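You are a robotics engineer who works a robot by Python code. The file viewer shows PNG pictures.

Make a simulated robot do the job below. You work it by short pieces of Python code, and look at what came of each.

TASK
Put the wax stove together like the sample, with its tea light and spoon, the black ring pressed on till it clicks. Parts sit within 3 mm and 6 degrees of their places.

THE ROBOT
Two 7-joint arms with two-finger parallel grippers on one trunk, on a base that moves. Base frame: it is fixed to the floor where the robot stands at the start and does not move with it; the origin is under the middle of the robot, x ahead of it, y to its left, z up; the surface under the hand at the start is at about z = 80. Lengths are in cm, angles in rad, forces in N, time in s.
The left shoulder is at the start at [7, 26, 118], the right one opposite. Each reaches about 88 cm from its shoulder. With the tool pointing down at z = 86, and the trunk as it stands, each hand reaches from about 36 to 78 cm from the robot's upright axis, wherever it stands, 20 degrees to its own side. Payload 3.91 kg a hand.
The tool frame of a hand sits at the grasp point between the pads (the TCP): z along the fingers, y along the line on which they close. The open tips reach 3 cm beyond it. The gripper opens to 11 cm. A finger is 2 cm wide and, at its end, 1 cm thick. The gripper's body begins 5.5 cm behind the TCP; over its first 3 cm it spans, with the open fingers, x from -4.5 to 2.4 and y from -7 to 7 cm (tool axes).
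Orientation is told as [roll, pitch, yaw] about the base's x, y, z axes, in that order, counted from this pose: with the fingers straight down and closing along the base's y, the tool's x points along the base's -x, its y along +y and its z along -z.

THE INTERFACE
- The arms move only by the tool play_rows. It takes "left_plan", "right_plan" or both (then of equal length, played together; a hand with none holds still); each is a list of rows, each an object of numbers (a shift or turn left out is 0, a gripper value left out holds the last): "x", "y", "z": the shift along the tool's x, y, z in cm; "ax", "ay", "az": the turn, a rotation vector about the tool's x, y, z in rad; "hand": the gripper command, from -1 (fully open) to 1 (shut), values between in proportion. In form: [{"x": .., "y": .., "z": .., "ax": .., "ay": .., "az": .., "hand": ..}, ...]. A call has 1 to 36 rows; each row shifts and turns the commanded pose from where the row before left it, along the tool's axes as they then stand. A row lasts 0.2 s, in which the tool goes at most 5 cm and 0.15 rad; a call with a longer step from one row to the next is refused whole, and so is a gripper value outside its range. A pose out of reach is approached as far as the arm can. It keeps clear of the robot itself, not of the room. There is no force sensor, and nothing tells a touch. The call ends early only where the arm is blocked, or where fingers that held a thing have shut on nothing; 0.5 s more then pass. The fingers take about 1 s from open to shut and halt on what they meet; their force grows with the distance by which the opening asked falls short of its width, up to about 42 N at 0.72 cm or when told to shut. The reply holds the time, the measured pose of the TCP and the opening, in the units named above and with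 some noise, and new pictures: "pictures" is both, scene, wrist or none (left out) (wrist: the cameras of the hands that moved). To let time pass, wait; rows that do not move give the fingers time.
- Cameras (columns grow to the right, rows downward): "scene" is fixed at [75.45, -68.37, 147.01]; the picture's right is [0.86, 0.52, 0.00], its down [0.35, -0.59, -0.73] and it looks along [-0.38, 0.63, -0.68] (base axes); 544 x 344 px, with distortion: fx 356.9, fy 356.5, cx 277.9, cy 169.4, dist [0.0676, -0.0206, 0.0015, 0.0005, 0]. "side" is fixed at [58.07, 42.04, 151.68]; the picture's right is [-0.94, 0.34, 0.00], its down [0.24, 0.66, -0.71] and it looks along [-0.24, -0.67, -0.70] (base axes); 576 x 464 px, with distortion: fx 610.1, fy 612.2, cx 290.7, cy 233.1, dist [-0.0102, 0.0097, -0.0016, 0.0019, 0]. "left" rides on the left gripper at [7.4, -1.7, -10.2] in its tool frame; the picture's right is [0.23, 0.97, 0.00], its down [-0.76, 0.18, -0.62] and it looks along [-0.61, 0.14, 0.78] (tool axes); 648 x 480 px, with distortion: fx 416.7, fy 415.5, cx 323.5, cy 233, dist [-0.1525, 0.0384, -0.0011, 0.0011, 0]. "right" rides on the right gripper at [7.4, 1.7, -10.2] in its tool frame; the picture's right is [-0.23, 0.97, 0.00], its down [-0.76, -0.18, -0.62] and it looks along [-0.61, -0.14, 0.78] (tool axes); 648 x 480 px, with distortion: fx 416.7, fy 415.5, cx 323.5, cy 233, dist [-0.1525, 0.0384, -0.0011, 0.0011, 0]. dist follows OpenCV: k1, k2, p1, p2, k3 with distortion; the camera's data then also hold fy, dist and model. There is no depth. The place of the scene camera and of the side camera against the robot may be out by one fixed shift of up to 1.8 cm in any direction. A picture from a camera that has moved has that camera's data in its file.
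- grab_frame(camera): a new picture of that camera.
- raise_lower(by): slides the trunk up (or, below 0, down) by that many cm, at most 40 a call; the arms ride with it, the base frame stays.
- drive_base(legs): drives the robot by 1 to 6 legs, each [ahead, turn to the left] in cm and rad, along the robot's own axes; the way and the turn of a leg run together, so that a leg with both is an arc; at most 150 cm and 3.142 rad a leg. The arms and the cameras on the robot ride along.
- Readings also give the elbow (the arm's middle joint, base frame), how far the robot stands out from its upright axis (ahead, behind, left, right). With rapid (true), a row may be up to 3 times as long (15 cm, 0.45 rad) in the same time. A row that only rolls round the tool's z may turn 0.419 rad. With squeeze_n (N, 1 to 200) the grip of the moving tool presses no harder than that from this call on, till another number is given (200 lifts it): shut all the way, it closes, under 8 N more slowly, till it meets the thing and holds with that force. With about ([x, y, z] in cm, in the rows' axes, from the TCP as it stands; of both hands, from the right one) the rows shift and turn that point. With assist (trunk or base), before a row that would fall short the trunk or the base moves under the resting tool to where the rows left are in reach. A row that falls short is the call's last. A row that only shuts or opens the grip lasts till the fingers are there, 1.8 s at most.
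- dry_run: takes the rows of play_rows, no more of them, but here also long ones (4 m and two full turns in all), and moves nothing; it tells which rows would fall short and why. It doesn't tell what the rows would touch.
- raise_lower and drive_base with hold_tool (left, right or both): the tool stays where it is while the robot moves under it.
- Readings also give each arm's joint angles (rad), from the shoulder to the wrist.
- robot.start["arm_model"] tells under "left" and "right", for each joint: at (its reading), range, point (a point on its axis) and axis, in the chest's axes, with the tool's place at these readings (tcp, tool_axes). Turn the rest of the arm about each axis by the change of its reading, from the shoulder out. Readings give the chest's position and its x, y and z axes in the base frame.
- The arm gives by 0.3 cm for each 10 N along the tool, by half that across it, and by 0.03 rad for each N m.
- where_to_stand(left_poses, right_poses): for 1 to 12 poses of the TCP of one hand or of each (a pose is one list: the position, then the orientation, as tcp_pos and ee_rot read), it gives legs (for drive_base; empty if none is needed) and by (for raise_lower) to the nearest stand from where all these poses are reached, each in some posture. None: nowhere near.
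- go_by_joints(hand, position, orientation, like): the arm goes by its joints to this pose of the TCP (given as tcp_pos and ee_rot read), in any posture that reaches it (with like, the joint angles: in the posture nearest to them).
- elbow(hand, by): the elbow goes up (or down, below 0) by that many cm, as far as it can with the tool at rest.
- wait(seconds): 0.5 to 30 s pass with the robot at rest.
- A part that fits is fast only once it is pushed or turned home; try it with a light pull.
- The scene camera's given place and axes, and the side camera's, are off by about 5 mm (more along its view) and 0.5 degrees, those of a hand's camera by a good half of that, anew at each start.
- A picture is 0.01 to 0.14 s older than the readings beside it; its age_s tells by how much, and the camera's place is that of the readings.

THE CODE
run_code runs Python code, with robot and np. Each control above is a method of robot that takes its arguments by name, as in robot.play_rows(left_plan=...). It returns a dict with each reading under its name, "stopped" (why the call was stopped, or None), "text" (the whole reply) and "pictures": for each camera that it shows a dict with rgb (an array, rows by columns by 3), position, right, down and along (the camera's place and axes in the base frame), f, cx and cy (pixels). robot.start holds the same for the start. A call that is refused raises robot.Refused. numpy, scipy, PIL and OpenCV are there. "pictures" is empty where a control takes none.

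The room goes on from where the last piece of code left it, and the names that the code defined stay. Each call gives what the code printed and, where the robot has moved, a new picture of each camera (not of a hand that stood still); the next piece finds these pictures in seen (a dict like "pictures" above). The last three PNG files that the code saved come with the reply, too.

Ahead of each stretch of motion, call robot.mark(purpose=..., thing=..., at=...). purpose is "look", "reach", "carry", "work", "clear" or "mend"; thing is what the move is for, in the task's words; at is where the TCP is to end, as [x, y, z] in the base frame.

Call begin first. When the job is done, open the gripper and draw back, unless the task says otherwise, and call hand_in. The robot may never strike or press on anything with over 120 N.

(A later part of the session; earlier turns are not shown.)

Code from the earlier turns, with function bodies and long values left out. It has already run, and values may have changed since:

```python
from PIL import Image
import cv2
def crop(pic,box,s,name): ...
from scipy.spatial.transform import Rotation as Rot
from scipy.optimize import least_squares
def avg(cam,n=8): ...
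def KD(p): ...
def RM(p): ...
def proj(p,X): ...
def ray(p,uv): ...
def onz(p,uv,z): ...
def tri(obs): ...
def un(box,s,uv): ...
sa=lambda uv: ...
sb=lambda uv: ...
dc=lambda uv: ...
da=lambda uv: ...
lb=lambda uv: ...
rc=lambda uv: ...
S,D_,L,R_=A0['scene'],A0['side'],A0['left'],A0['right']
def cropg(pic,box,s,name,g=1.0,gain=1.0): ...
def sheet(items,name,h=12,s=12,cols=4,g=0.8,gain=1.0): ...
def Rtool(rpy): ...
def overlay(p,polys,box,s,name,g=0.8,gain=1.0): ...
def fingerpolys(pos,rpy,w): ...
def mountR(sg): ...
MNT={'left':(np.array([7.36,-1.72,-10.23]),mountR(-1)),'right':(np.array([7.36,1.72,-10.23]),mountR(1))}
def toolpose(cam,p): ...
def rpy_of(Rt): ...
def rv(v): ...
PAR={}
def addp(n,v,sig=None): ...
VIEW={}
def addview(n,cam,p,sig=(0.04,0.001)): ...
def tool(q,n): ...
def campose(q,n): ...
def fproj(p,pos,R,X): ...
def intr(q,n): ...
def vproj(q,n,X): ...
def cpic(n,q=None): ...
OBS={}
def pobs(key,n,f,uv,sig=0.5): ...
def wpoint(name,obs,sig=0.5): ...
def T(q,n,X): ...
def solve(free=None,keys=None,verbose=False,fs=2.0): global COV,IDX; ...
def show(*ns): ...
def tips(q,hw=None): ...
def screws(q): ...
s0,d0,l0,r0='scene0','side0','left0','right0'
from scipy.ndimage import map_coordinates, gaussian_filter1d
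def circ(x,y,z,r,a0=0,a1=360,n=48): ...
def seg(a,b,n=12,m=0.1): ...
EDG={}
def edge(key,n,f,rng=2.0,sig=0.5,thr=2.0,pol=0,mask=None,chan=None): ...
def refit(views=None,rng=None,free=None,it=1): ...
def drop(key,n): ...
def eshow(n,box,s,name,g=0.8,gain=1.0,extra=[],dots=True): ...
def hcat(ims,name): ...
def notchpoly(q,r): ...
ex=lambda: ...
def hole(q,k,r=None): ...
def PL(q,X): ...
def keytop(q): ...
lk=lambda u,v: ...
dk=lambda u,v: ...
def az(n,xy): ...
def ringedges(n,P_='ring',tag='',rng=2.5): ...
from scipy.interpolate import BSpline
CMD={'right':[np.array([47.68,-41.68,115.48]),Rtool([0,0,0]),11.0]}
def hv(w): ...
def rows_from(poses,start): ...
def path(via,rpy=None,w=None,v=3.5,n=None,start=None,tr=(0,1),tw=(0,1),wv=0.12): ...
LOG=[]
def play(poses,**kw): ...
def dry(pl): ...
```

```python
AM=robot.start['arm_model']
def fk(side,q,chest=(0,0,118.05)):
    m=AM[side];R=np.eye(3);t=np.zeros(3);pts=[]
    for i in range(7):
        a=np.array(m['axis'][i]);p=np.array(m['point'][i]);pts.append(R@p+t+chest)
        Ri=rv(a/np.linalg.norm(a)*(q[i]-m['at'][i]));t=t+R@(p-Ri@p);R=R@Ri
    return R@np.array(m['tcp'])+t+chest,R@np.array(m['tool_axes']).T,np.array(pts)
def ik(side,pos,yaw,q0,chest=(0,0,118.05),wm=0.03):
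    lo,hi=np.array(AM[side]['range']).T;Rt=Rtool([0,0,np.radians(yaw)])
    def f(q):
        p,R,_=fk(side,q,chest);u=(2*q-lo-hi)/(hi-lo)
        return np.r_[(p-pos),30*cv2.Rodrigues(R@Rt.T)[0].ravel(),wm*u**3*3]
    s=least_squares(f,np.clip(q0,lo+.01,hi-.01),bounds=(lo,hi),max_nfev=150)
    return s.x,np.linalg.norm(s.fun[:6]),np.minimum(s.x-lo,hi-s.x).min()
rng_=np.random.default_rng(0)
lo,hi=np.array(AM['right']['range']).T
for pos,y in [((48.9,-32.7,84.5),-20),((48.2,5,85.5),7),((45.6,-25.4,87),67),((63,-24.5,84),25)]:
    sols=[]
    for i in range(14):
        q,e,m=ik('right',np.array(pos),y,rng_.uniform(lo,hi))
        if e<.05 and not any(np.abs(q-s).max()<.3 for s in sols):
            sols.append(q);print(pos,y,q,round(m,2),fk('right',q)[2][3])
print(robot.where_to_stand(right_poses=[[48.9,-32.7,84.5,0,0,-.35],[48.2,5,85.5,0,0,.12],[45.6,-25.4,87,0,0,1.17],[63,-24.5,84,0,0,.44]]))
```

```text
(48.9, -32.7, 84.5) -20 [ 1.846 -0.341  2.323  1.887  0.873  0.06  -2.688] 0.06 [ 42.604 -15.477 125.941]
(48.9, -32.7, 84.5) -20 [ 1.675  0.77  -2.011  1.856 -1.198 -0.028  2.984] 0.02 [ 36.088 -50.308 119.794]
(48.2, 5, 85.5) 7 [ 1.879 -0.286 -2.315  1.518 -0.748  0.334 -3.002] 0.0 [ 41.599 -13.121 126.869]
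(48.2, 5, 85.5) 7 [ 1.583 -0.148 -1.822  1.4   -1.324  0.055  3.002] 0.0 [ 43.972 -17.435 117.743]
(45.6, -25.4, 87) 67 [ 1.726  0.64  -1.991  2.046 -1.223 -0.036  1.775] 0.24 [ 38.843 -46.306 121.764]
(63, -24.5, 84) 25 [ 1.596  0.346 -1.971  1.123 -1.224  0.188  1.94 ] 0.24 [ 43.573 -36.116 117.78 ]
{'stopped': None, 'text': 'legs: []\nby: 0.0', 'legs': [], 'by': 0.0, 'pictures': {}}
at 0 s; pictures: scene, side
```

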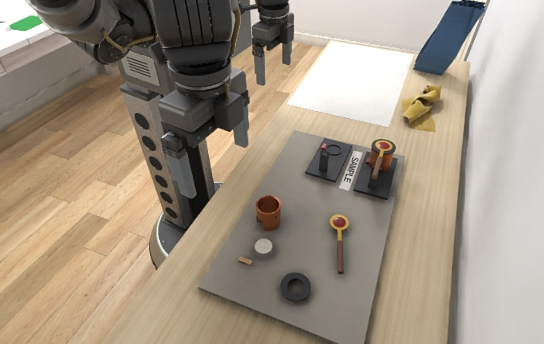

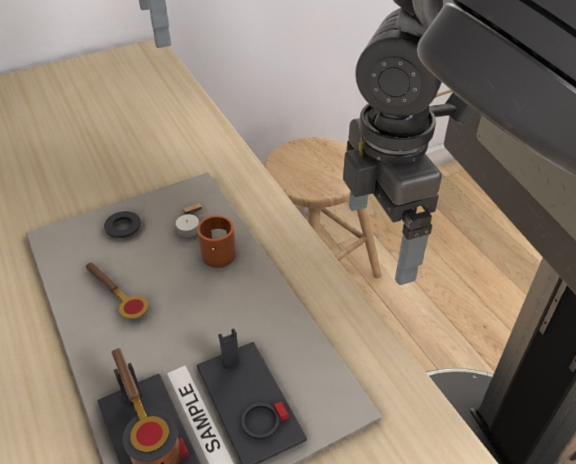

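```python
qn=np.array([1.7,0.7,-2.0,1.9,-1.2,0,1.6])
for pos,y in [((48.9,-32.7,97),70),((48.9,-32.7,84.5),70),((48.2,5,85.5),37),((48.2,5,97),37),((45.6,-25.4,87),97),((59,-37,84),70),((48.2,5,90),70),((63,-24.5,84),115),((49,-1,90),97)]:
    q,e,m=ik('right',np.array(pos),y,qn);print(pos,y,q,round(e,3),round(m,2),fk('right',q)[2][3])
q1,_,_=ik('right',np.array([48.9,-32.7,97]),70,qn);q0=np.array(AM['right']['at'])
for t in np.linspace(0,1,9):
    p,R,pts=fk('right',q0*(1-t)+q1*t);print(round(t,2),p,R[:,2],pts[3])
print('table far end',onz(cpic(d0),[(150,41),(0,73)],80.3),'floor/wall',onz(cpic(d0),[(290,150),(440,125)],0))
```

```text
(48.9, -32.7, 97) 70 [ 2.061  0.749 -2.151  1.958 -1.224  0.241  1.497] 0.0 0.24 [ 33.798 -49.843 130.452]
(48.9, -32.7, 84.5) 70 [ 1.679  0.769 -2.017  1.856 -1.193 -0.027  1.414] 0.0 0.27 [ 36.106 -50.28  119.884]
(48.2, 5, 85.5) 37 [ 1.672 -0.173 -1.966  1.439 -1.173  0.152  2.547] 0.0 0.23 [ 43.699 -16.66  120.581]
(48.2, 5, 97) 37 [ 1.947 -0.154 -1.935  1.535 -1.158  0.387  2.627] 0.0 0.25 [ 41.741 -17.3   130.624]
(45.6, -25.4, 87) 97 [ 1.745  0.633 -2.023  2.048 -1.197 -0.031  1.255] 0.0 0.27 [ 38.899 -46.109 122.312]
(59, -37, 84) 70 [ 1.644  0.643 -2.035  1.324 -1.175  0.157  1.048] 0.0 0.29 [ 38.957 -46.44  119.012]
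(48.2, 5, 90) 70 [ 1.774 -0.163 -1.943  1.49  -1.182  0.232  2.01 ] 0.0 0.24 [ 43.322 -17.003 124.402]
(63, -24.5, 84) 115 [ 1.628  0.335 -2.054  1.145 -1.164  0.236  0.41 ] 0.0 0.3 [ 43.645 -35.832 118.734]
(49, -1, 90) 97 [ 1.767 -0.004 -1.931  1.624 -1.2    0.177  1.504] 0.0 0.27 [ 44.298 -22.929 124.358]
0.0 [ 47.6  -41.67 115.5 ] [ 0. -0. -1.] [ 22.79 -47.18 145.31]
0.12 [ 41.645 -53.085 115.452] [ 0.12  0.07 -0.99] [ 13.167 -54.166 142.745]
0.25 [ 36.483 -58.303 109.722] [ 0.193  0.203 -0.96 ] [  6.668 -59.489 135.928]
0.38 [ 35.144 -57.029 101.629] [ 0.214  0.368 -0.905] [  5.026 -62.788 127.205]
0.5 [ 37.368 -50.786  94.999] [ 0.167  0.513 -0.842] [  8.43  -63.903 119.486]
0.62 [ 40.892 -42.396  91.702] [ 0.062  0.577 -0.815] [ 15.503 -62.886 115.294]
0.75 [ 43.879 -35.081  91.341] [-0.048  0.514 -0.856] [ 23.806 -59.964 116.004]
0.88 [ 46.26  -31.452  92.972] [-0.083  0.313 -0.946] [ 30.635 -55.487 121.523]
1.0 [ 48.9 -32.7  97. ] [ 0.  0. -1.] [ 33.798 -49.843 130.452]
table far end [[  43.033 -100.755   80.3  ]
 [  78.04   -97.458   80.3  ]] floor/wall [[ -10.066 -148.28     0.   ]
 [ -76.614 -142.979    0.   ]]
at 0 s; pictures: none, as the robot has not moved
```

```python
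pos=np.array([48.93,-32.68,102.0]);q1,_,_=ik('right',pos,70,qn)
robot.mark(purpose="reach",thing="tea light",at=[48.93,-32.68,84.6])
try:
    r=robot.go_by_joints(hand='right',position=pos.tolist(),orientation=[0,0,float(np.radians(70))],like=q1.tolist())
    print(r['text']);CMD['right']=[pos,Rtool([0,0,np.radians(70)]),11.0]
except robot.Refused as e: print('refused',e)
```

```text
clock: 5.9
left_tcp_pos: [31.77, -0.05, 106.72]
left_ee_rot: [-0.001, 0.0, 0.002]
left_grip_width: 11.0
left_joint angles: [2.201, -0.007, -1.623, 2.204, -1.126, 0.464, -2.41]
left_elbow: [37.76, 22.73, 140.02]
right_tcp_pos: [48.94, -32.65, 102.06]
right_ee_rot: [0.002, -0.002, 1.222]
right_grip_width: 11.0
right_joint angles: [2.175, 0.737, -2.145, 1.948, -1.274, 0.353, 1.484]
right_elbow: [32.57, -49.47, 133.55]
trunk travel left (down, up): [-69.0, 25.0]
robot x, y, heading: [-0.01, -0.18, 0.003]
stands out: [56.0, 28.4, 32.3, 57.4]
chest position: [0.01, -0.07, 118.02]
chest axes: [[1.0, 0.0, -0.0002], [0.0, 1.0, -0.0001], [0.0002, 0.0001, 1.0]]
at 6 s; pictures: scene, right, side
```

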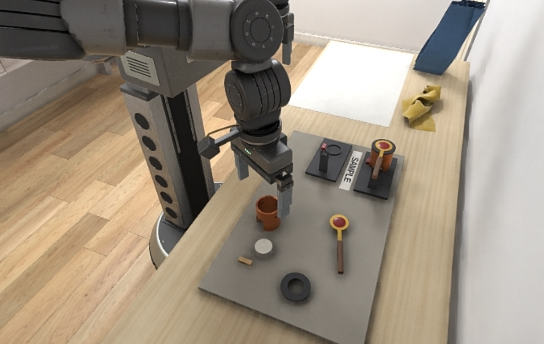

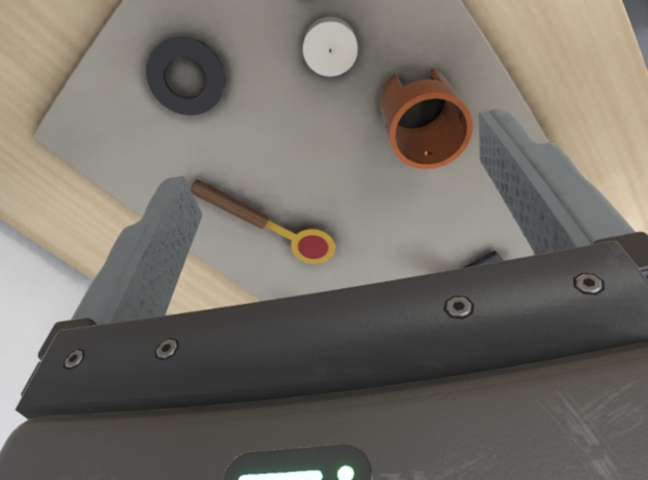

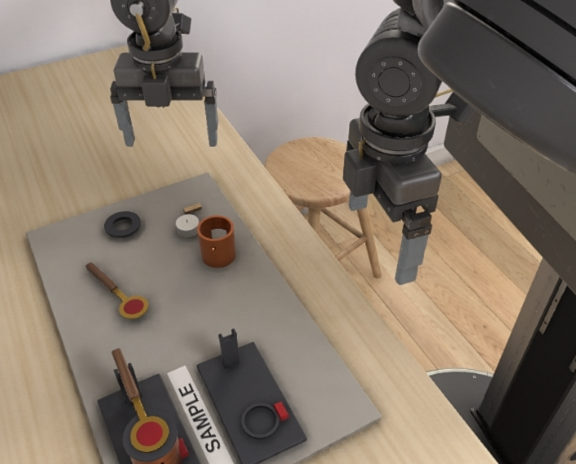

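```python
def snap(n,cam='right',k=6):
    addview(n,cam,avg(cam,k))
    if cam in MNT: t,Rt=VIEW[n]['tool'];print(n,'tool from cam',t,rpy_of(Rt))
    return n
r1=snap('r1')
def teatop(q): return circ(*q['tea'],q['zmat'][0]+q['teaD'][1],q['teaD'][0])
n=r1
edge('teatop',n,teatop,4,pol=0);ringedges(n,rng=4)
edge('spo',n,lambda q:circ(*q['spn'],q['spnD'][0],-45,275),3)
edge('spi',n,lambda q:circ(*q['spn'],q['spnD'][1]),3)
edge('slvo',n,lambda q:circ(*q['slv'][:2],q['zmat'][0]+q['slvD'][2],q['slvD'][0]),3)
edge('slvi',n,lambda q:circ(*q['slv'][:2],q['zmat'][0]+q['slvD'][2],q['slvD'][1]),3)
eshow(n,(130,0,490,280),4,'a.png',extra=ex())
cropg(VIEW[n]['p'],(290,0,490,180),6,'b.png')
```

```text
r1 tool from cam [ 49.048 -32.537 102.126] [ 0.003 -0.003  1.221]
at 6 s; pictures: a.png, b.png
```

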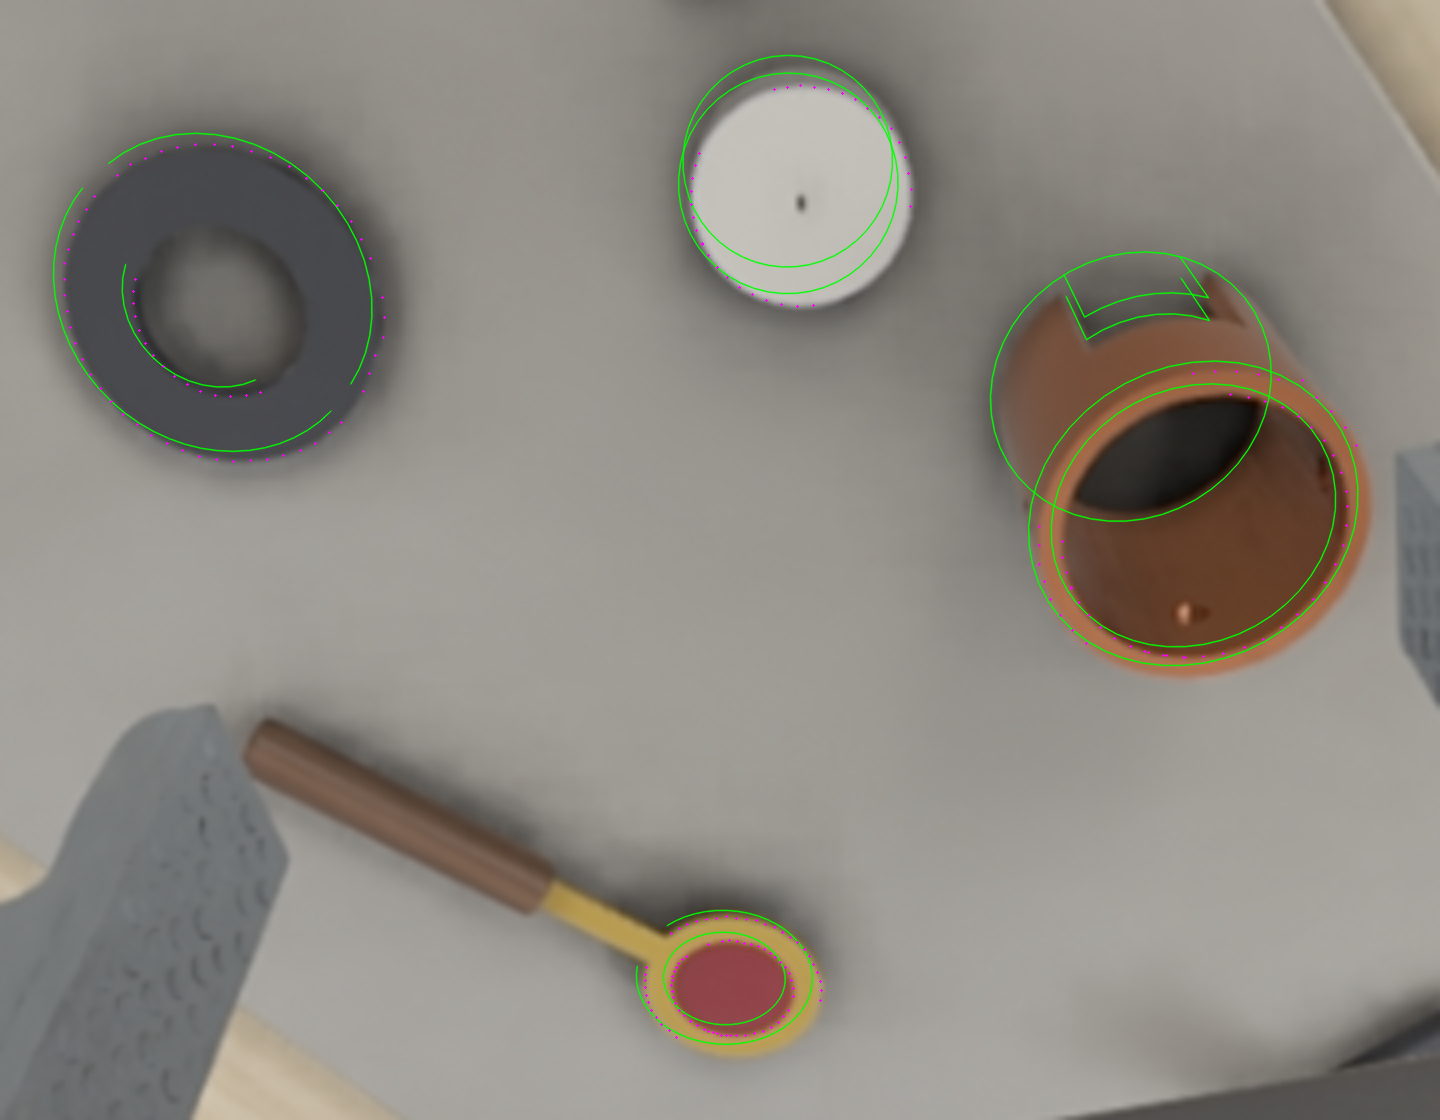

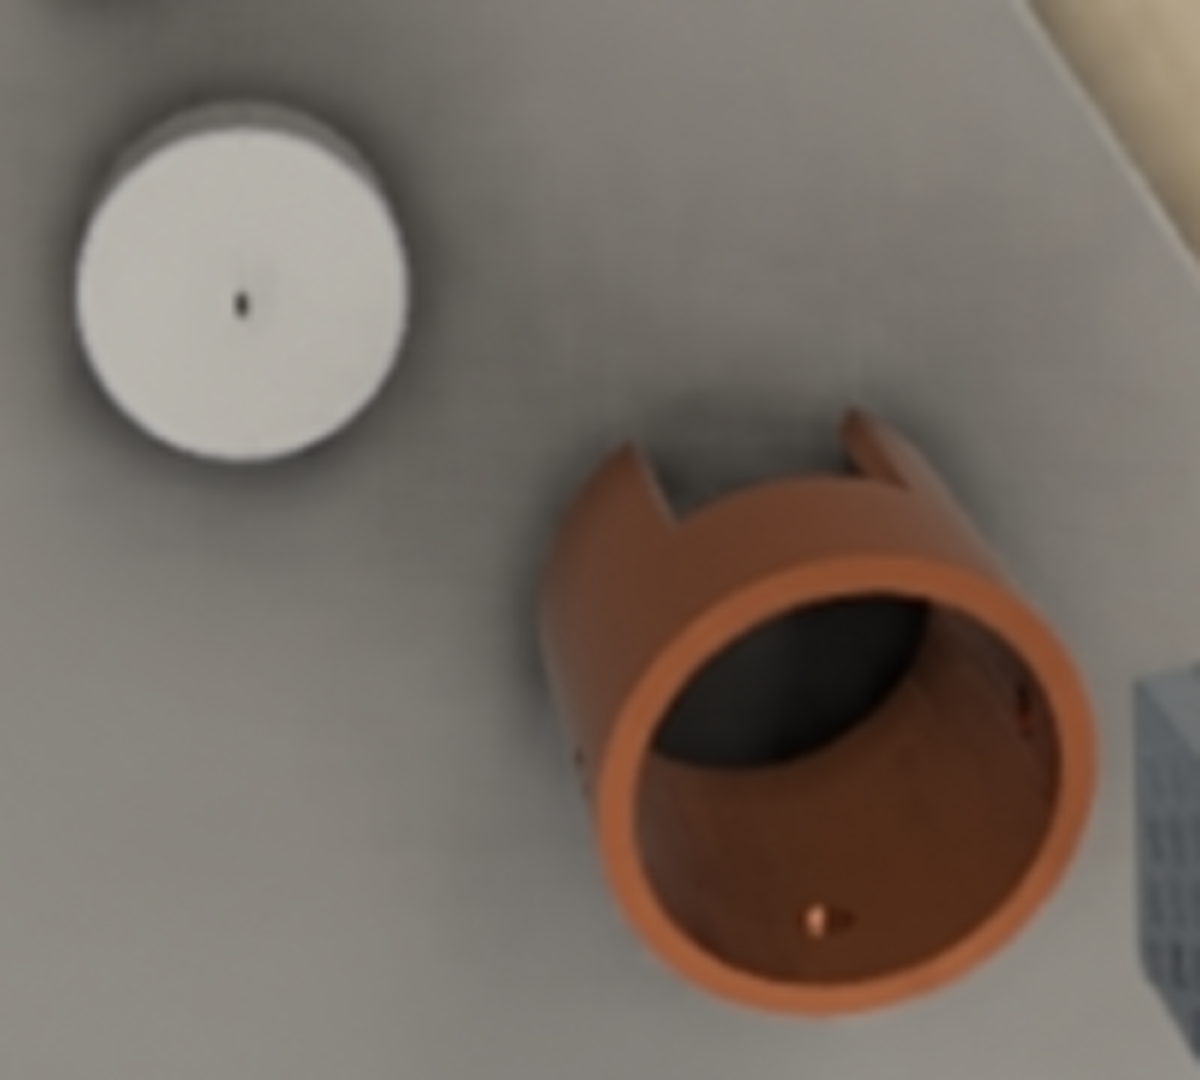

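```python
t,Rt=toolpose('right',seen['right']);print(t,rpy_of(Rt))
l1=snap('l1','left')
print(fk('right',r['right_joint angles'],r['chest position'])[0],fk('left',r['left_joint angles'],r['chest position'])[0])
a=cv2.cvtColor(L['rgb'],cv2.COLOR_RGB2GRAY).astype(np.float32)[130:260,200:420];b=cv2.cvtColor(VIEW[l1]['p']['rgb'],cv2.COLOR_RGB2GRAY).astype(np.float32)[130:260,200:420]
print(cv2.findTransformECC(a,b,np.eye(2,3,dtype=np.float32),cv2.MOTION_TRANSLATION)[1])
```

```text
[ 49.048 -32.537 102.126] [ 0.003 -0.003  1.221]
l1 tool from cam [ 31.754   0.02  106.678] [ 0.002 -0.001  0.002]
[ 48.995 -32.689 102.036] [ 31.695  -0.115 106.683]
[[ 1.     0.    -0.023]
 [ 0.     1.    -0.098]]
at 6 s; pictures: none, as the robot has not moved
```

```python
def blend(n,r):
    c=VIEW[n]['cam'];t,Rt=toolpose(c,VIEW[n]['p']);pf,Rf,_=fk(c,r[c+'_joint angles'],(0.03,-0.03,118.04))
    VIEW[n]['tool']=(0.35*t+0.45*np.array(r[c+'_tcp_pos'])+0.2*pf,Rot.from_matrix([Rt,Rtool(r[c+'_ee_rot']),Rf]).mean([.35,.45,.2]).as_matrix())
    addp('d_'+n,np.zeros(6),np.array([.04]*3+[.0012]*3))
    print(n,'blend',VIEW[n]['tool'][0],rpy_of(VIEW[n]['tool'][1]),'fk',pf,rpy_of(Rf))
blend(r1,r);blend(r0,robot.start);blend(l0,robot.start)
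def notchpts(q,r=None):
    P_=notchpoly(q,q['slvD'][0] if r is None else r);return P_[[0,1,-2,-1]]
k1=lambda u,v:un((290,0),6,(u,v))
pobs(('notch',r1),r1,notchpts,[k1(854,405),k1(912,490),k1(678,523),k1(630,441)],.6)
pobs(('hole',r1),r1,lambda q:hole(q,2,q['slvD'][1]),k1(827,920),.7)
wpoint('m3',[(r1,(33.5,135.5))],1)
refit(it=3);refit(rng=2,it=2)
show('shift','c_left','c_right','k_right','d_r1','zmat','zpl','tea','teaD','slv','slvD','notch','seat','seatD','ring','ringD','ringT','spn','spnD')
eshow(n,(130,0,490,280),4,'a.png',extra=ex())
sheet([(VIEW[r1]['p'],vproj(PAR,r1,PAR['m3'])[0])],'b.png',cols=1)
```

```text
r1 blend [ 48.993 -32.61  102.082] [ 0.002 -0.002  1.222] fk [ 49.015 -32.649 102.056] [ 0.001 -0.002  1.223]
right0 blend [ 47.666 -41.68  115.474] [0.001 0.001 0.   ] fk [ 47.608 -41.681 115.502] [-0. -0.  0.]
left0 blend [ 31.734  -0.031 106.709] [-0.    -0.     0.002] fk [ 31.677  -0.059 106.7  ] [-0.001  0.     0.001]
shift [-1.167 -1.035 -0.263] +- [0.29  0.31  0.343]
c_left [ 0.07  -0.244 -0.005  0.003 -0.    -0.005] +- [0.053 0.029 0.097 0.002 0.002 0.001]
c_right [ 0.142 -0.144 -0.262 -0.001  0.004  0.   ] +- [0.053 0.024 0.098 0.002 0.002 0.001]
k_right [ 0.002 -0.366 -0.468] +- [0.002 0.667 0.836]
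d_r1 [ 0.    -0.026 -0.016 -0.001 -0.    -0.   ] +- [0.034 0.035 0.034 0.001 0.001 0.001]
zmat [81.094] +- [0.128]
zpl [81.96] +- [0.14]
tea [ 48.745 -32.663] +- [0.049 0.04 ]
teaD [1.9   1.641] +- [0.006 0.029]
slv [ 45.469 -25.421  -1.978] +- [0.047 0.04  0.007]
slvD [2.784 2.392 5.951] +- [0.007 0.006 0.025]
notch [1.386 3.235] +- [0.024 0.093]
seat [48.043  4.85   0.121] +- [0.063 0.07  0.003]
seatD [2.315 1.956 0.618] +- [0.009 0.008 0.04 ]
ring [ 58.889 -36.851  81.972] +- [0.06  0.047 0.129]
ringD [2.982 1.656] +- [0.01  0.012]
ringT [0.43] +- [0.04]
spn [ 59.924 -18.266  82.477] +- [0.064 0.047 0.128]
spnD [2.096 1.447] +- [0.007 0.006]
at 6 s; pictures: a.png, b.png
```

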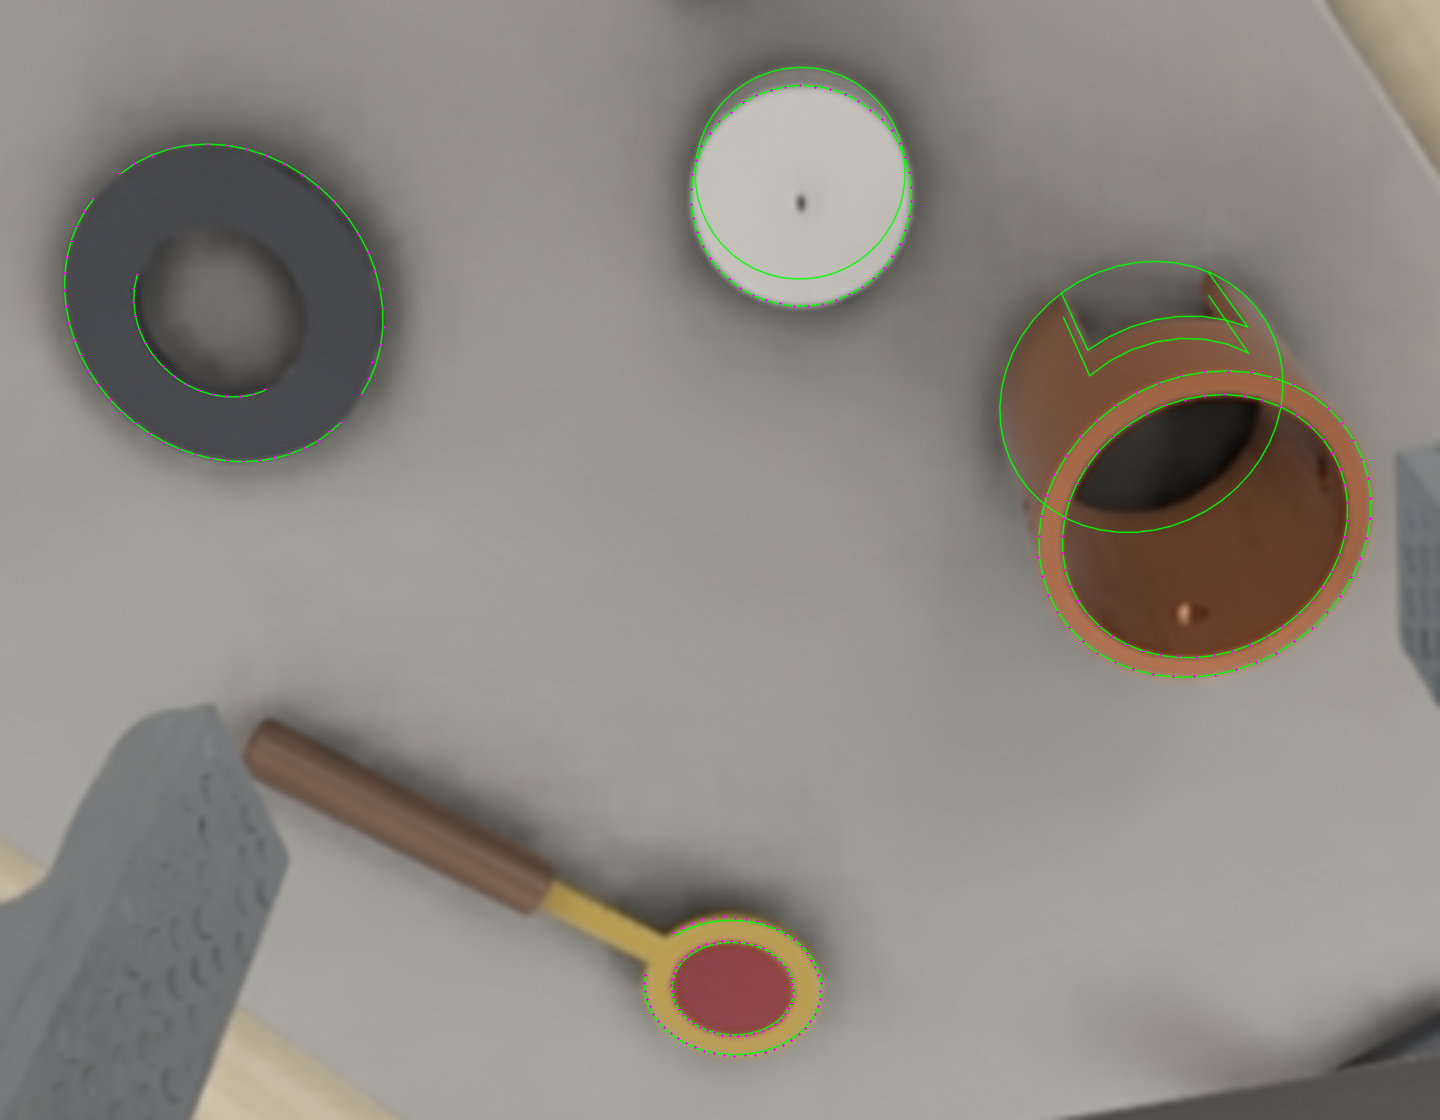

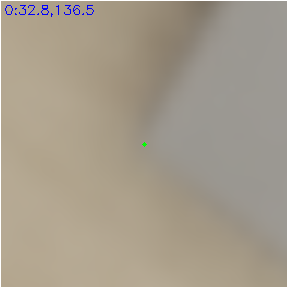

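```python
dry([((48.75,-32.7,84.8),70),((49.5,-32.7,94),70),((48.05,4.85,94),37),((48.05,4.85,85.6),37),((48.05,4.85,94),37),((45.5,-25.4,94),97),((45.5,-25.4,87),97),((45.5,-25.4,97),97),((48.05,4.85,97),37),((48.05,4.85,88),37),((48.05,4.85,95),37),((59,-37,95),70),((59,-37,84),70),((59,-37,95),70),((48,5,95),70),((48,5,90),70),((63,-24,95),115),((63,-24,84),115),((49,-1,95),97),((49,-1,90),97)])
robot.mark(purpose="reach",thing="tea light",at=[48.75,-32.67,84.9])
r=play(path([(48.73,-32.68,86.8)],w=5.4,tw=(0,.6)))
r2=snap('r2');blend(r2,r)
```

```text
every row is in reach
stopped None | t 7.7 cmd [ 48.73 -32.68  86.8 ] [0.    0.    1.222] | read [48.74, -32.69, 86.69] [0.003, 0.003, 1.221] w 5.36 
  q [1.817, 0.744, -2.155, 1.899, -1.122, 0.045, 1.459] left [31.78, -0.05, 106.72] chest [-0.02, -0.03, 118.08]
r2 tool from cam [ 48.855 -32.558  86.883] [0.004 0.001 1.222]
r2 blend [ 48.793 -32.644  86.805] [0.003 0.002 1.222] fk [ 48.804 -32.689  86.928] [0.003 0.    1.223]
at 8 s; pictures: scene, right, side
```

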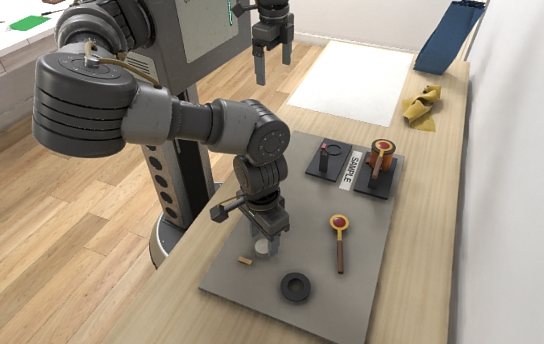

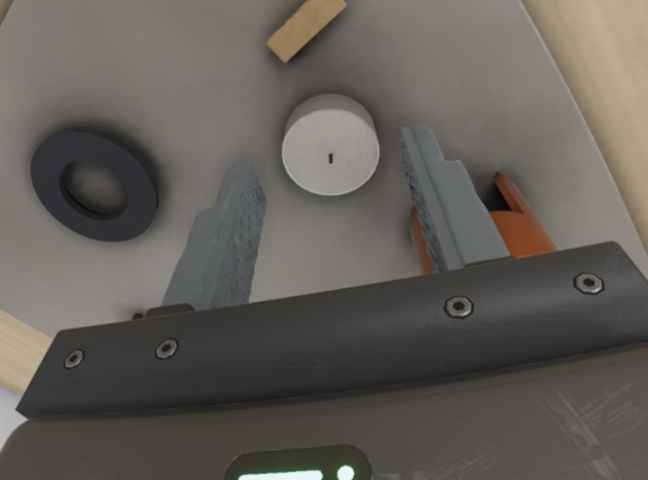

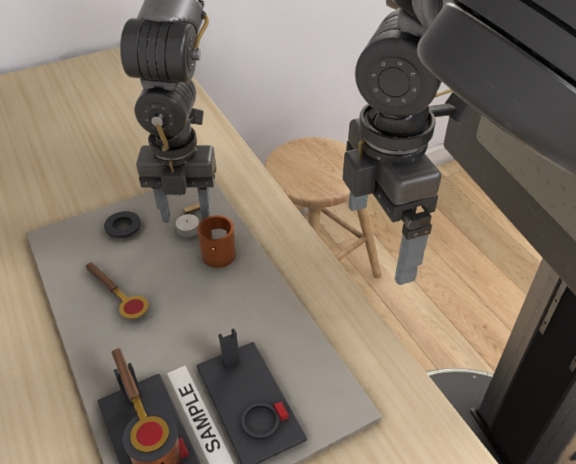

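```python
n=r2
edge('teatop',n,lambda q:circ(*q['tea'],q['zmat'][0]+q['teaD'][1],q['teaD'][0]),4,pol=0);ringedges(n,rng=4)
a_=az(n,PAR['tea'])
edge('teabot',n,lambda q,a=a_:circ(*q['tea'],q['zmat'][0],q['teaD'][0],a-70,a+70,20),4,pol=-1)
pobs(('scr','r2'),r2,lambda q:T(q,'r2',screws(q)),[(72.8,357.7),(165.8,347.4),(458.3,305.5),(588.5,282.2)],2)
a=eshow(n,(220,80,440,220),6,None,extra=[T(PAR,n,tips(PAR,2.68))[[0,1]],T(PAR,n,tips(PAR,2.68))[[2,3]]])
Image.fromarray(a).save('a.png')
cropg(VIEW[n]['p'],(220,80,440,220),6,'b.png')
hcat([eshow(n,(20,115,170,255),5,None,gain=1.8),cropg(VIEW[n]['p'],(20,115,170,255),5,None,.8,2.2)],'c.png')
```

```text
at 8 s; pictures: a.png, b.png, c.png
```

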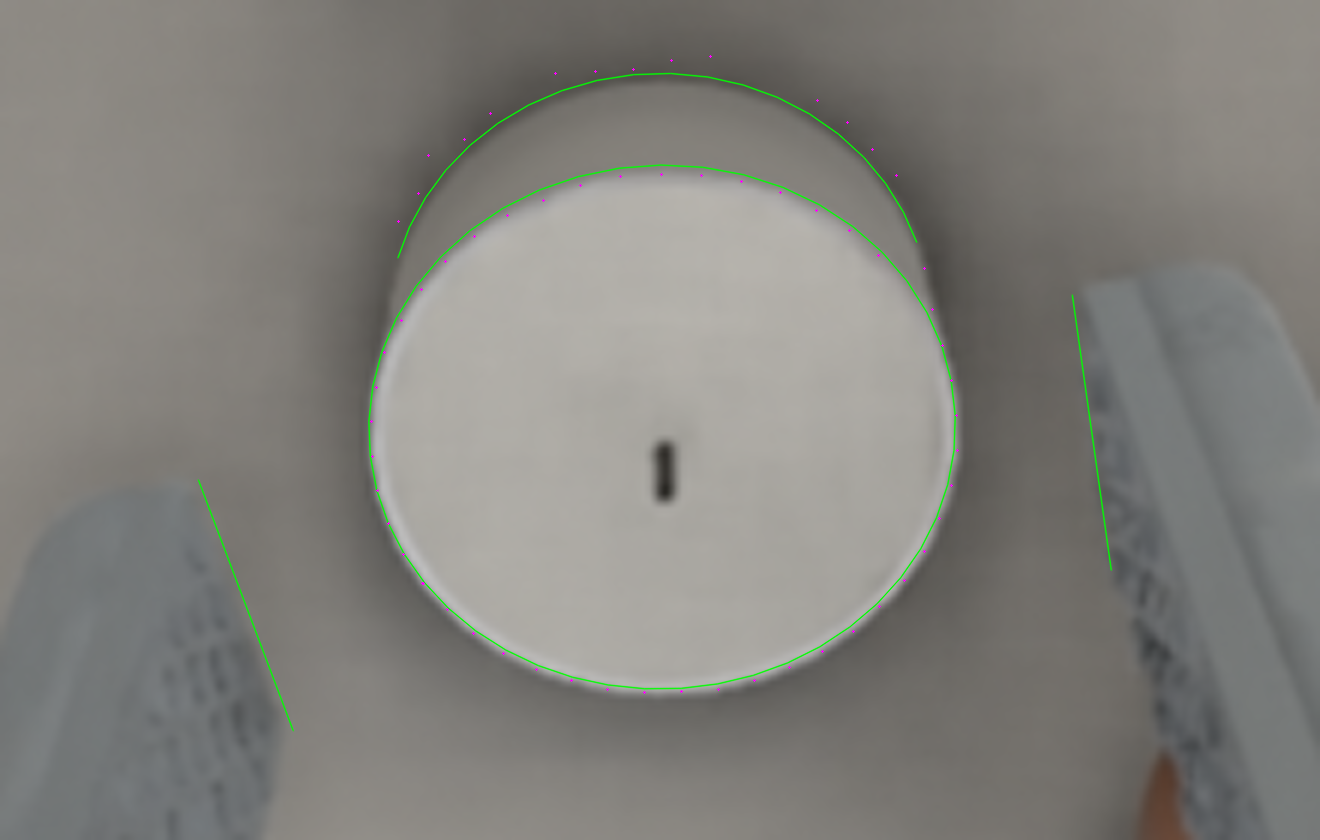

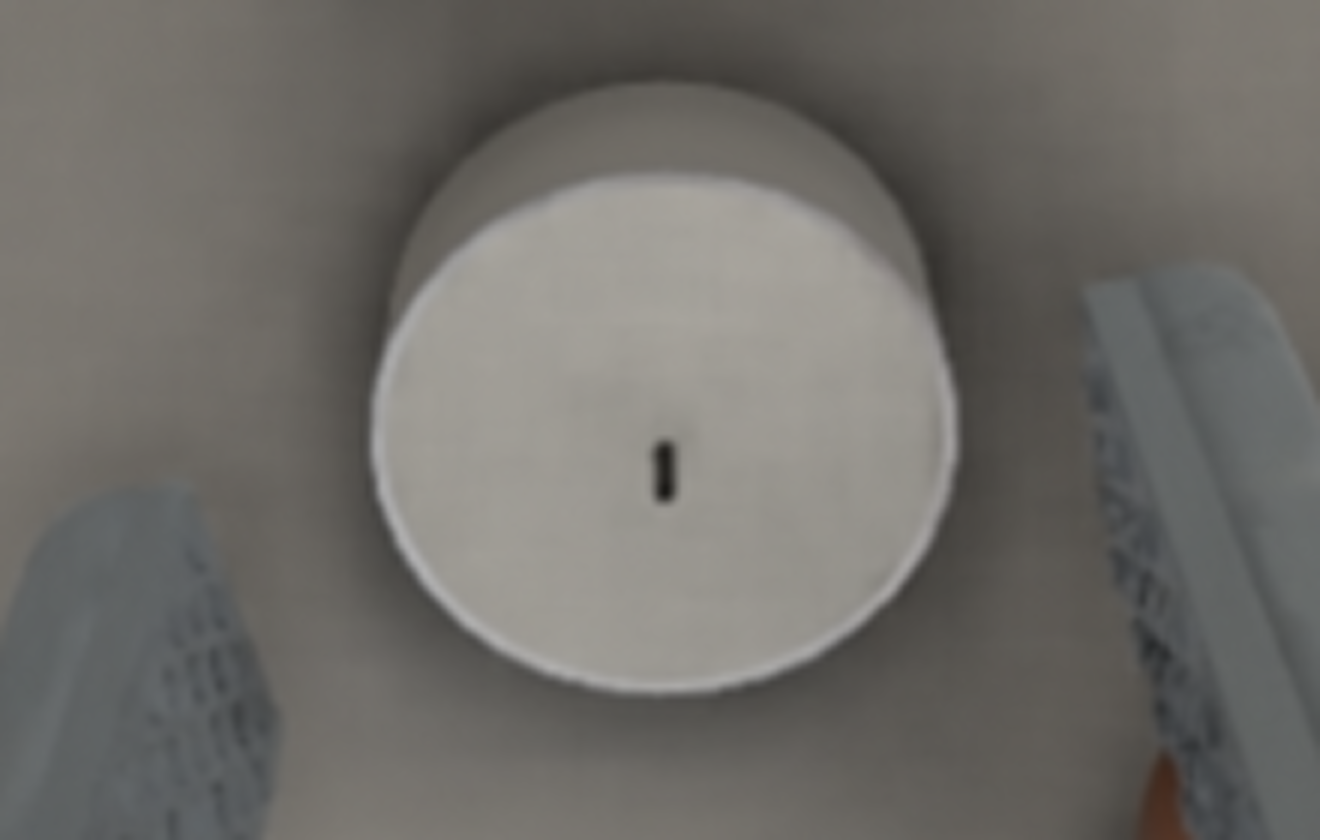

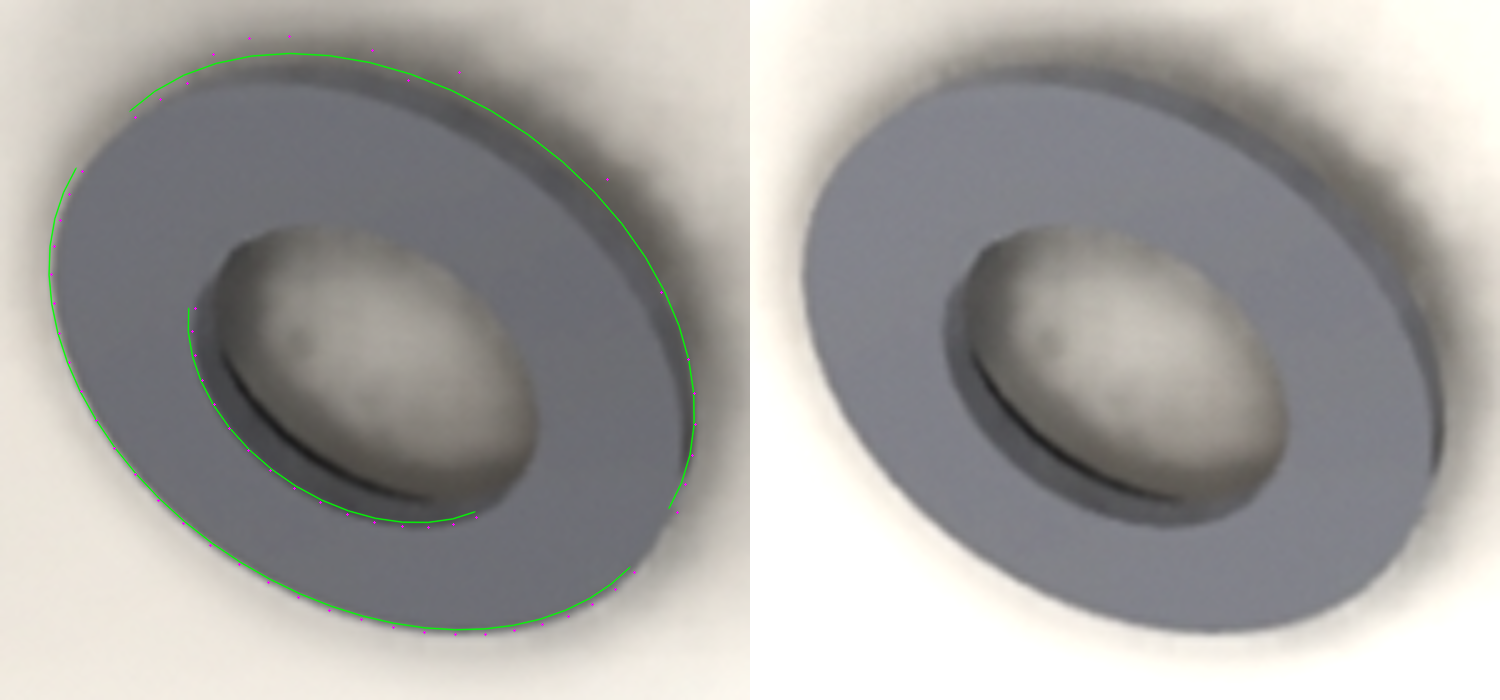

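```python
OBS.pop(('scr','r2'))
edge('teabot',n,lambda q,a=a_:circ(*q['tea'],q['zmat'][0],q['teaD'][0],a-70,a+70,20),4,pol=1)
drop('ringb',r2);drop('ringb',r1);drop('ringb',r0)
b_=az(r2,PAR['ring'])
edge('ringn',r2,lambda q,a=b_:circ(*q['ring'],q['ringD'][0],a-70,a+50,20),3,pol=1,thr=1)
edge('ringib',r2,lambda q,a=b_:circ(*q['ring'][:2],q['ring'][2]-q['ringT'][0],q['ringD'][1],a+140,a+220,12),2,pol=-1,thr=1)
refit(it=2);refit(rng=2,it=1)
show('shift','c_left','c_right','k_right','fin','d_r1','d_r2','zmat','zpl','tea','teaD','slv','slvD','notch','seat','seatD','ring','ringD','ringT','spn','spnD')
t,Rt=tool(PAR,r2);print('tea bottom in tool',Rt.T@(np.r_[PAR['tea'],PAR['zmat']]-t))
hcat([eshow(n,(20,115,170,255),5,None,gain=1.8),eshow(n,(270,80,390,220),5,None)],'c.png')
```

```text
shift [-1.227 -1.064 -0.208] +- [0.284 0.308 0.342]
c_left [ 0.098 -0.246 -0.013  0.004 -0.    -0.005] +- [0.049 0.027 0.095 0.002 0.002 0.001]
c_right [ 0.168 -0.143 -0.265  0.     0.004 -0.   ] +- [0.048 0.022 0.096 0.002 0.002 0.001]
k_right [ 0.001 -0.369 -0.563] +- [0.002 0.661 0.822]
fin [0.958 5.521 3.068 0.011] +- [0.011 0.03  0.085 0.028]
d_r1 [ 0.009 -0.009 -0.018 -0.001 -0.     0.   ] +- [0.028 0.029 0.028 0.001 0.001 0.001]
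d_r2 [-0.004 -0.022  0.004  0.    -0.    -0.001] +- [0.028 0.029 0.033 0.001 0.001 0.001]
zmat [81.139] +- [0.109]
zpl [82.013] +- [0.123]
tea [ 48.751 -32.645] +- [0.037 0.037]
teaD [1.9   1.609] +- [0.005 0.018]
slv [ 45.472 -25.409  -1.978] +- [0.037 0.038 0.007]
slvD [2.785 2.392 5.936] +- [0.006 0.006 0.021]
notch [1.386 3.227] +- [0.023 0.092]
seat [48.032  4.846  0.122] +- [0.054 0.063 0.003]
seatD [2.314 1.955 0.619] +- [0.008 0.007 0.04 ]
ring [ 58.902 -36.828  82.003] +- [0.045 0.041 0.107]
ringD [2.979 1.647] +- [0.007 0.007]
ringT [0.401] +- [0.011]
spn [ 59.922 -18.249  82.532] +- [0.049 0.044 0.109]
spnD [2.096 1.448] +- [0.006 0.006]
tea bottom in tool [-0.016  0.024  5.67 ]
at 8 s; pictures: c.png
```

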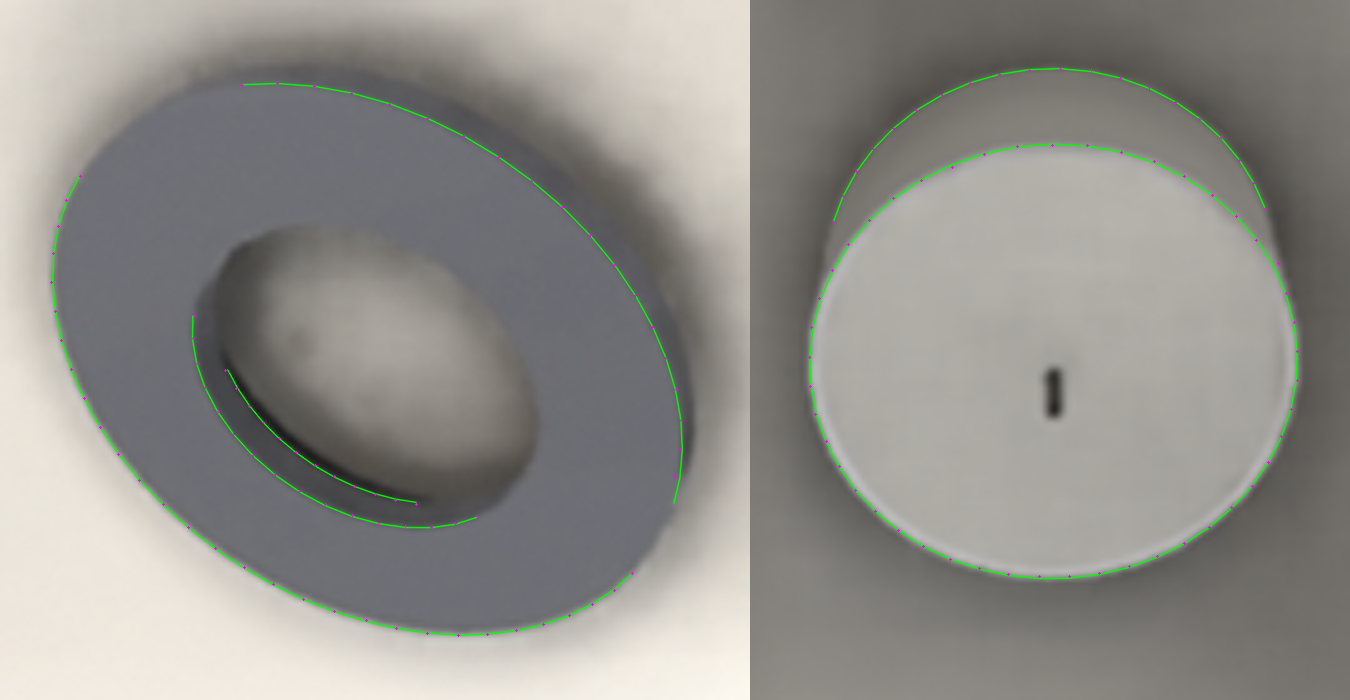

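```python
ps=path([(48.72,-32.67,84.92)],n=3);ps.append((ps[-1][0],ps[-1][1],0))
r=play(ps,squeeze_n=15)
r3=snap('r3');blend(r3,r)
eshow(r3,(220,80,440,250),5,'a.png',extra=[teatop(PAR),circ(*PAR['tea'],PAR['zmat'][0],1.9)])
```

```text
stopped None | t 10.5 cmd [ 48.72 -32.67  84.92] [0.    0.    1.222] | read [48.6, -32.83, 84.88] [0.002, -0.005, 1.221] w 3.65 
  q [1.772, 0.744, -2.157, 1.883, -1.094, 0.009, 1.447] left [31.77, -0.07, 106.72] chest [-0.02, -0.06, 118.09]
r3 tool from cam [ 48.737 -32.697  84.986] [ 0.    -0.005  1.224]
r3 blend [ 48.678 -32.752  84.948] [ 0.001 -0.005  1.222] fk [ 48.748 -32.674  85.035] [-0.    -0.006  1.221]
at 10 s; pictures: scene, right, side, a.png
```

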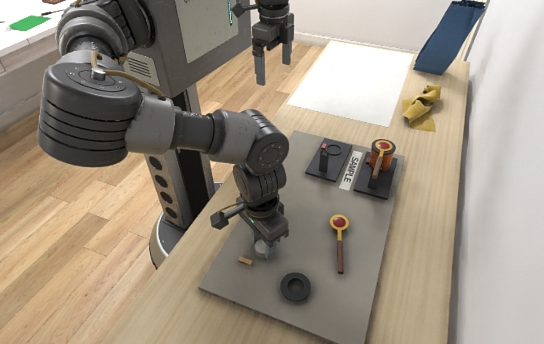

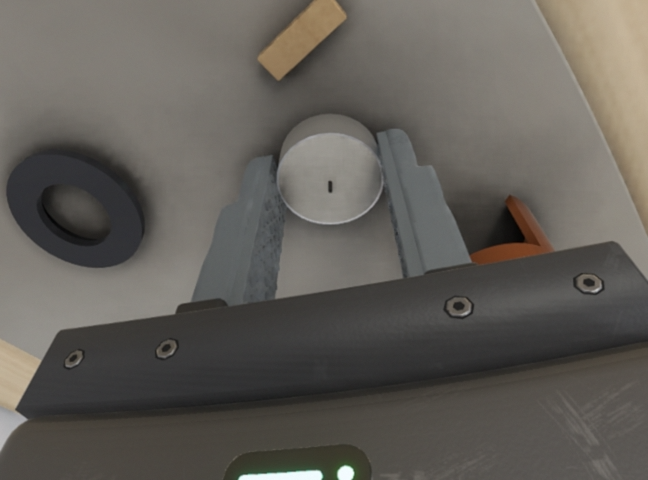

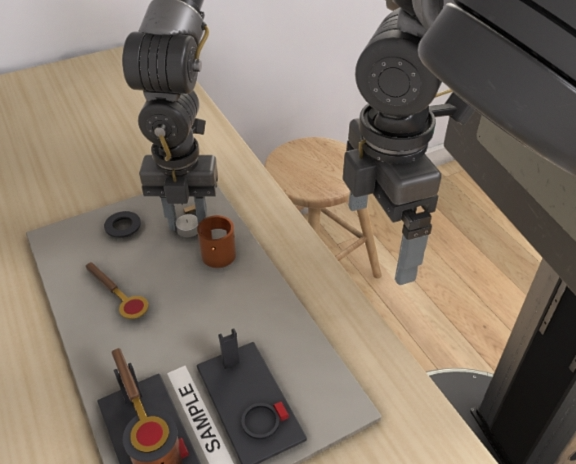

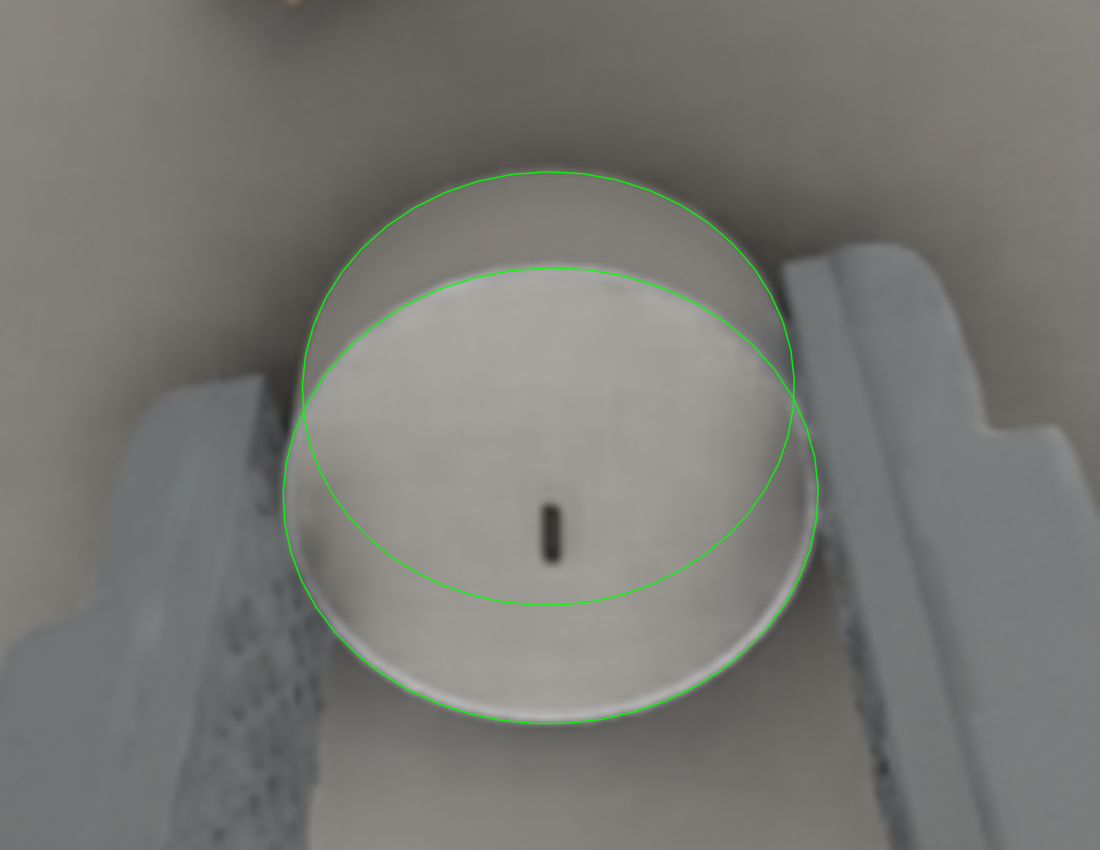

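```python
robot.mark(purpose="carry",thing="tea light",at=[48.03,4.85,85.85])
ps=path([(48.9,-32.7,95.5),(48.6,-14,96),(48.03,4.85,95.5),(48.03,4.85,90.3)],rpy=[0,0,np.radians(37)],v=4.2,tr=(.15,.85))
print(np.array([p for p,_,_ in ps]))
print(robot.dry_run(right_plan=rows_from(ps,CMD['right']))['text'])
r=play(ps)
r4=snap('r4');blend(r4,r);l4=snap('l4','left');blend(l4,r)
def seatc(q,i,a0=0,a1=360,n=48,dz=None): return circ(*q['seat'][:2],q['zpl'][0]+(q['seatD'][2] if dz is None else dz),q['seatD'][i],a0,a1,n)
def platepoly(q): a,b,c=q['plD'];return PL(q,[[-a,b,0],[a,b,0],[a,c,0],[-a,c,0],[-a,b,0]])
def dense(P_): return np.vstack([seg(P_[i],P_[i+1],10,0) for i in range(len(P_)-1)])
exs=lambda:[seatc(PAR,0),seatc(PAR,1),keytop(PAR)[[0,1,2,3,0]],dense(platepoly(PAR))]
eshow(r4,(150,0,500,280),4,'a.png',extra=exs(),gain=1.5)
cropg(VIEW[r4]['p'],(250,30,450,200),7,'b.png',.8,2)
cropg(VIEW[l4]['p'],(0,0,648,480),2,'c.png',.8,1.3)
```

```text
[[ 48.728 -32.667  85.391]
 [ 48.749 -32.601  86.725]
 [ 48.779 -32.296  88.787]
 [ 48.808 -31.401  91.348]
 [ 48.817 -29.386  93.852]
 [ 48.79  -26.12   95.401]
 [ 48.731 -22.217  95.778]
 [ 48.656 -18.113  95.851]
 [ 48.566 -13.952  95.875]
 [ 48.464  -9.849  95.851]
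 [ 48.355  -5.92   95.783]
 [ 48.246  -2.284  95.601]
 [ 48.15    0.885  94.963]
 [ 48.077   3.284  93.717]
 [ 48.04    4.523  92.066]
 [ 48.031   4.83   90.77 ]
 [ 48.03    4.85   90.3  ]]
every row is in reach
stopped None | t 14.2 cmd [48.03  4.85 90.3 ] [0.    0.    0.646] | read [47.96, 4.99, 90.27] [-0.003, -0.002, 0.648] w 3.65 
  q [1.765, -0.155, -1.909, 1.499, -1.218, 0.213, 2.583] left [31.78, -0.06, 106.72] chest [-0.02, -0.04, 118.08]
r4 tool from cam [48.041  5.02  90.294] [-0.004 -0.004  0.648]
r4 blend [47.999  4.989 90.304] [-0.004 -0.003  0.648] fk [48.015  4.932 90.399] [-0.004 -0.003  0.648]
l4 tool from cam [ 31.754   0.011 106.678] [ 0.002 -0.001  0.002]
l4 blend [ 31.754  -0.037 106.716] [ 0.    -0.     0.002] fk [ 31.698  -0.07  106.776] [-0.001  0.     0.   ]
at 14 s; pictures: scene, right, side, a.png, b.png, c.png
```

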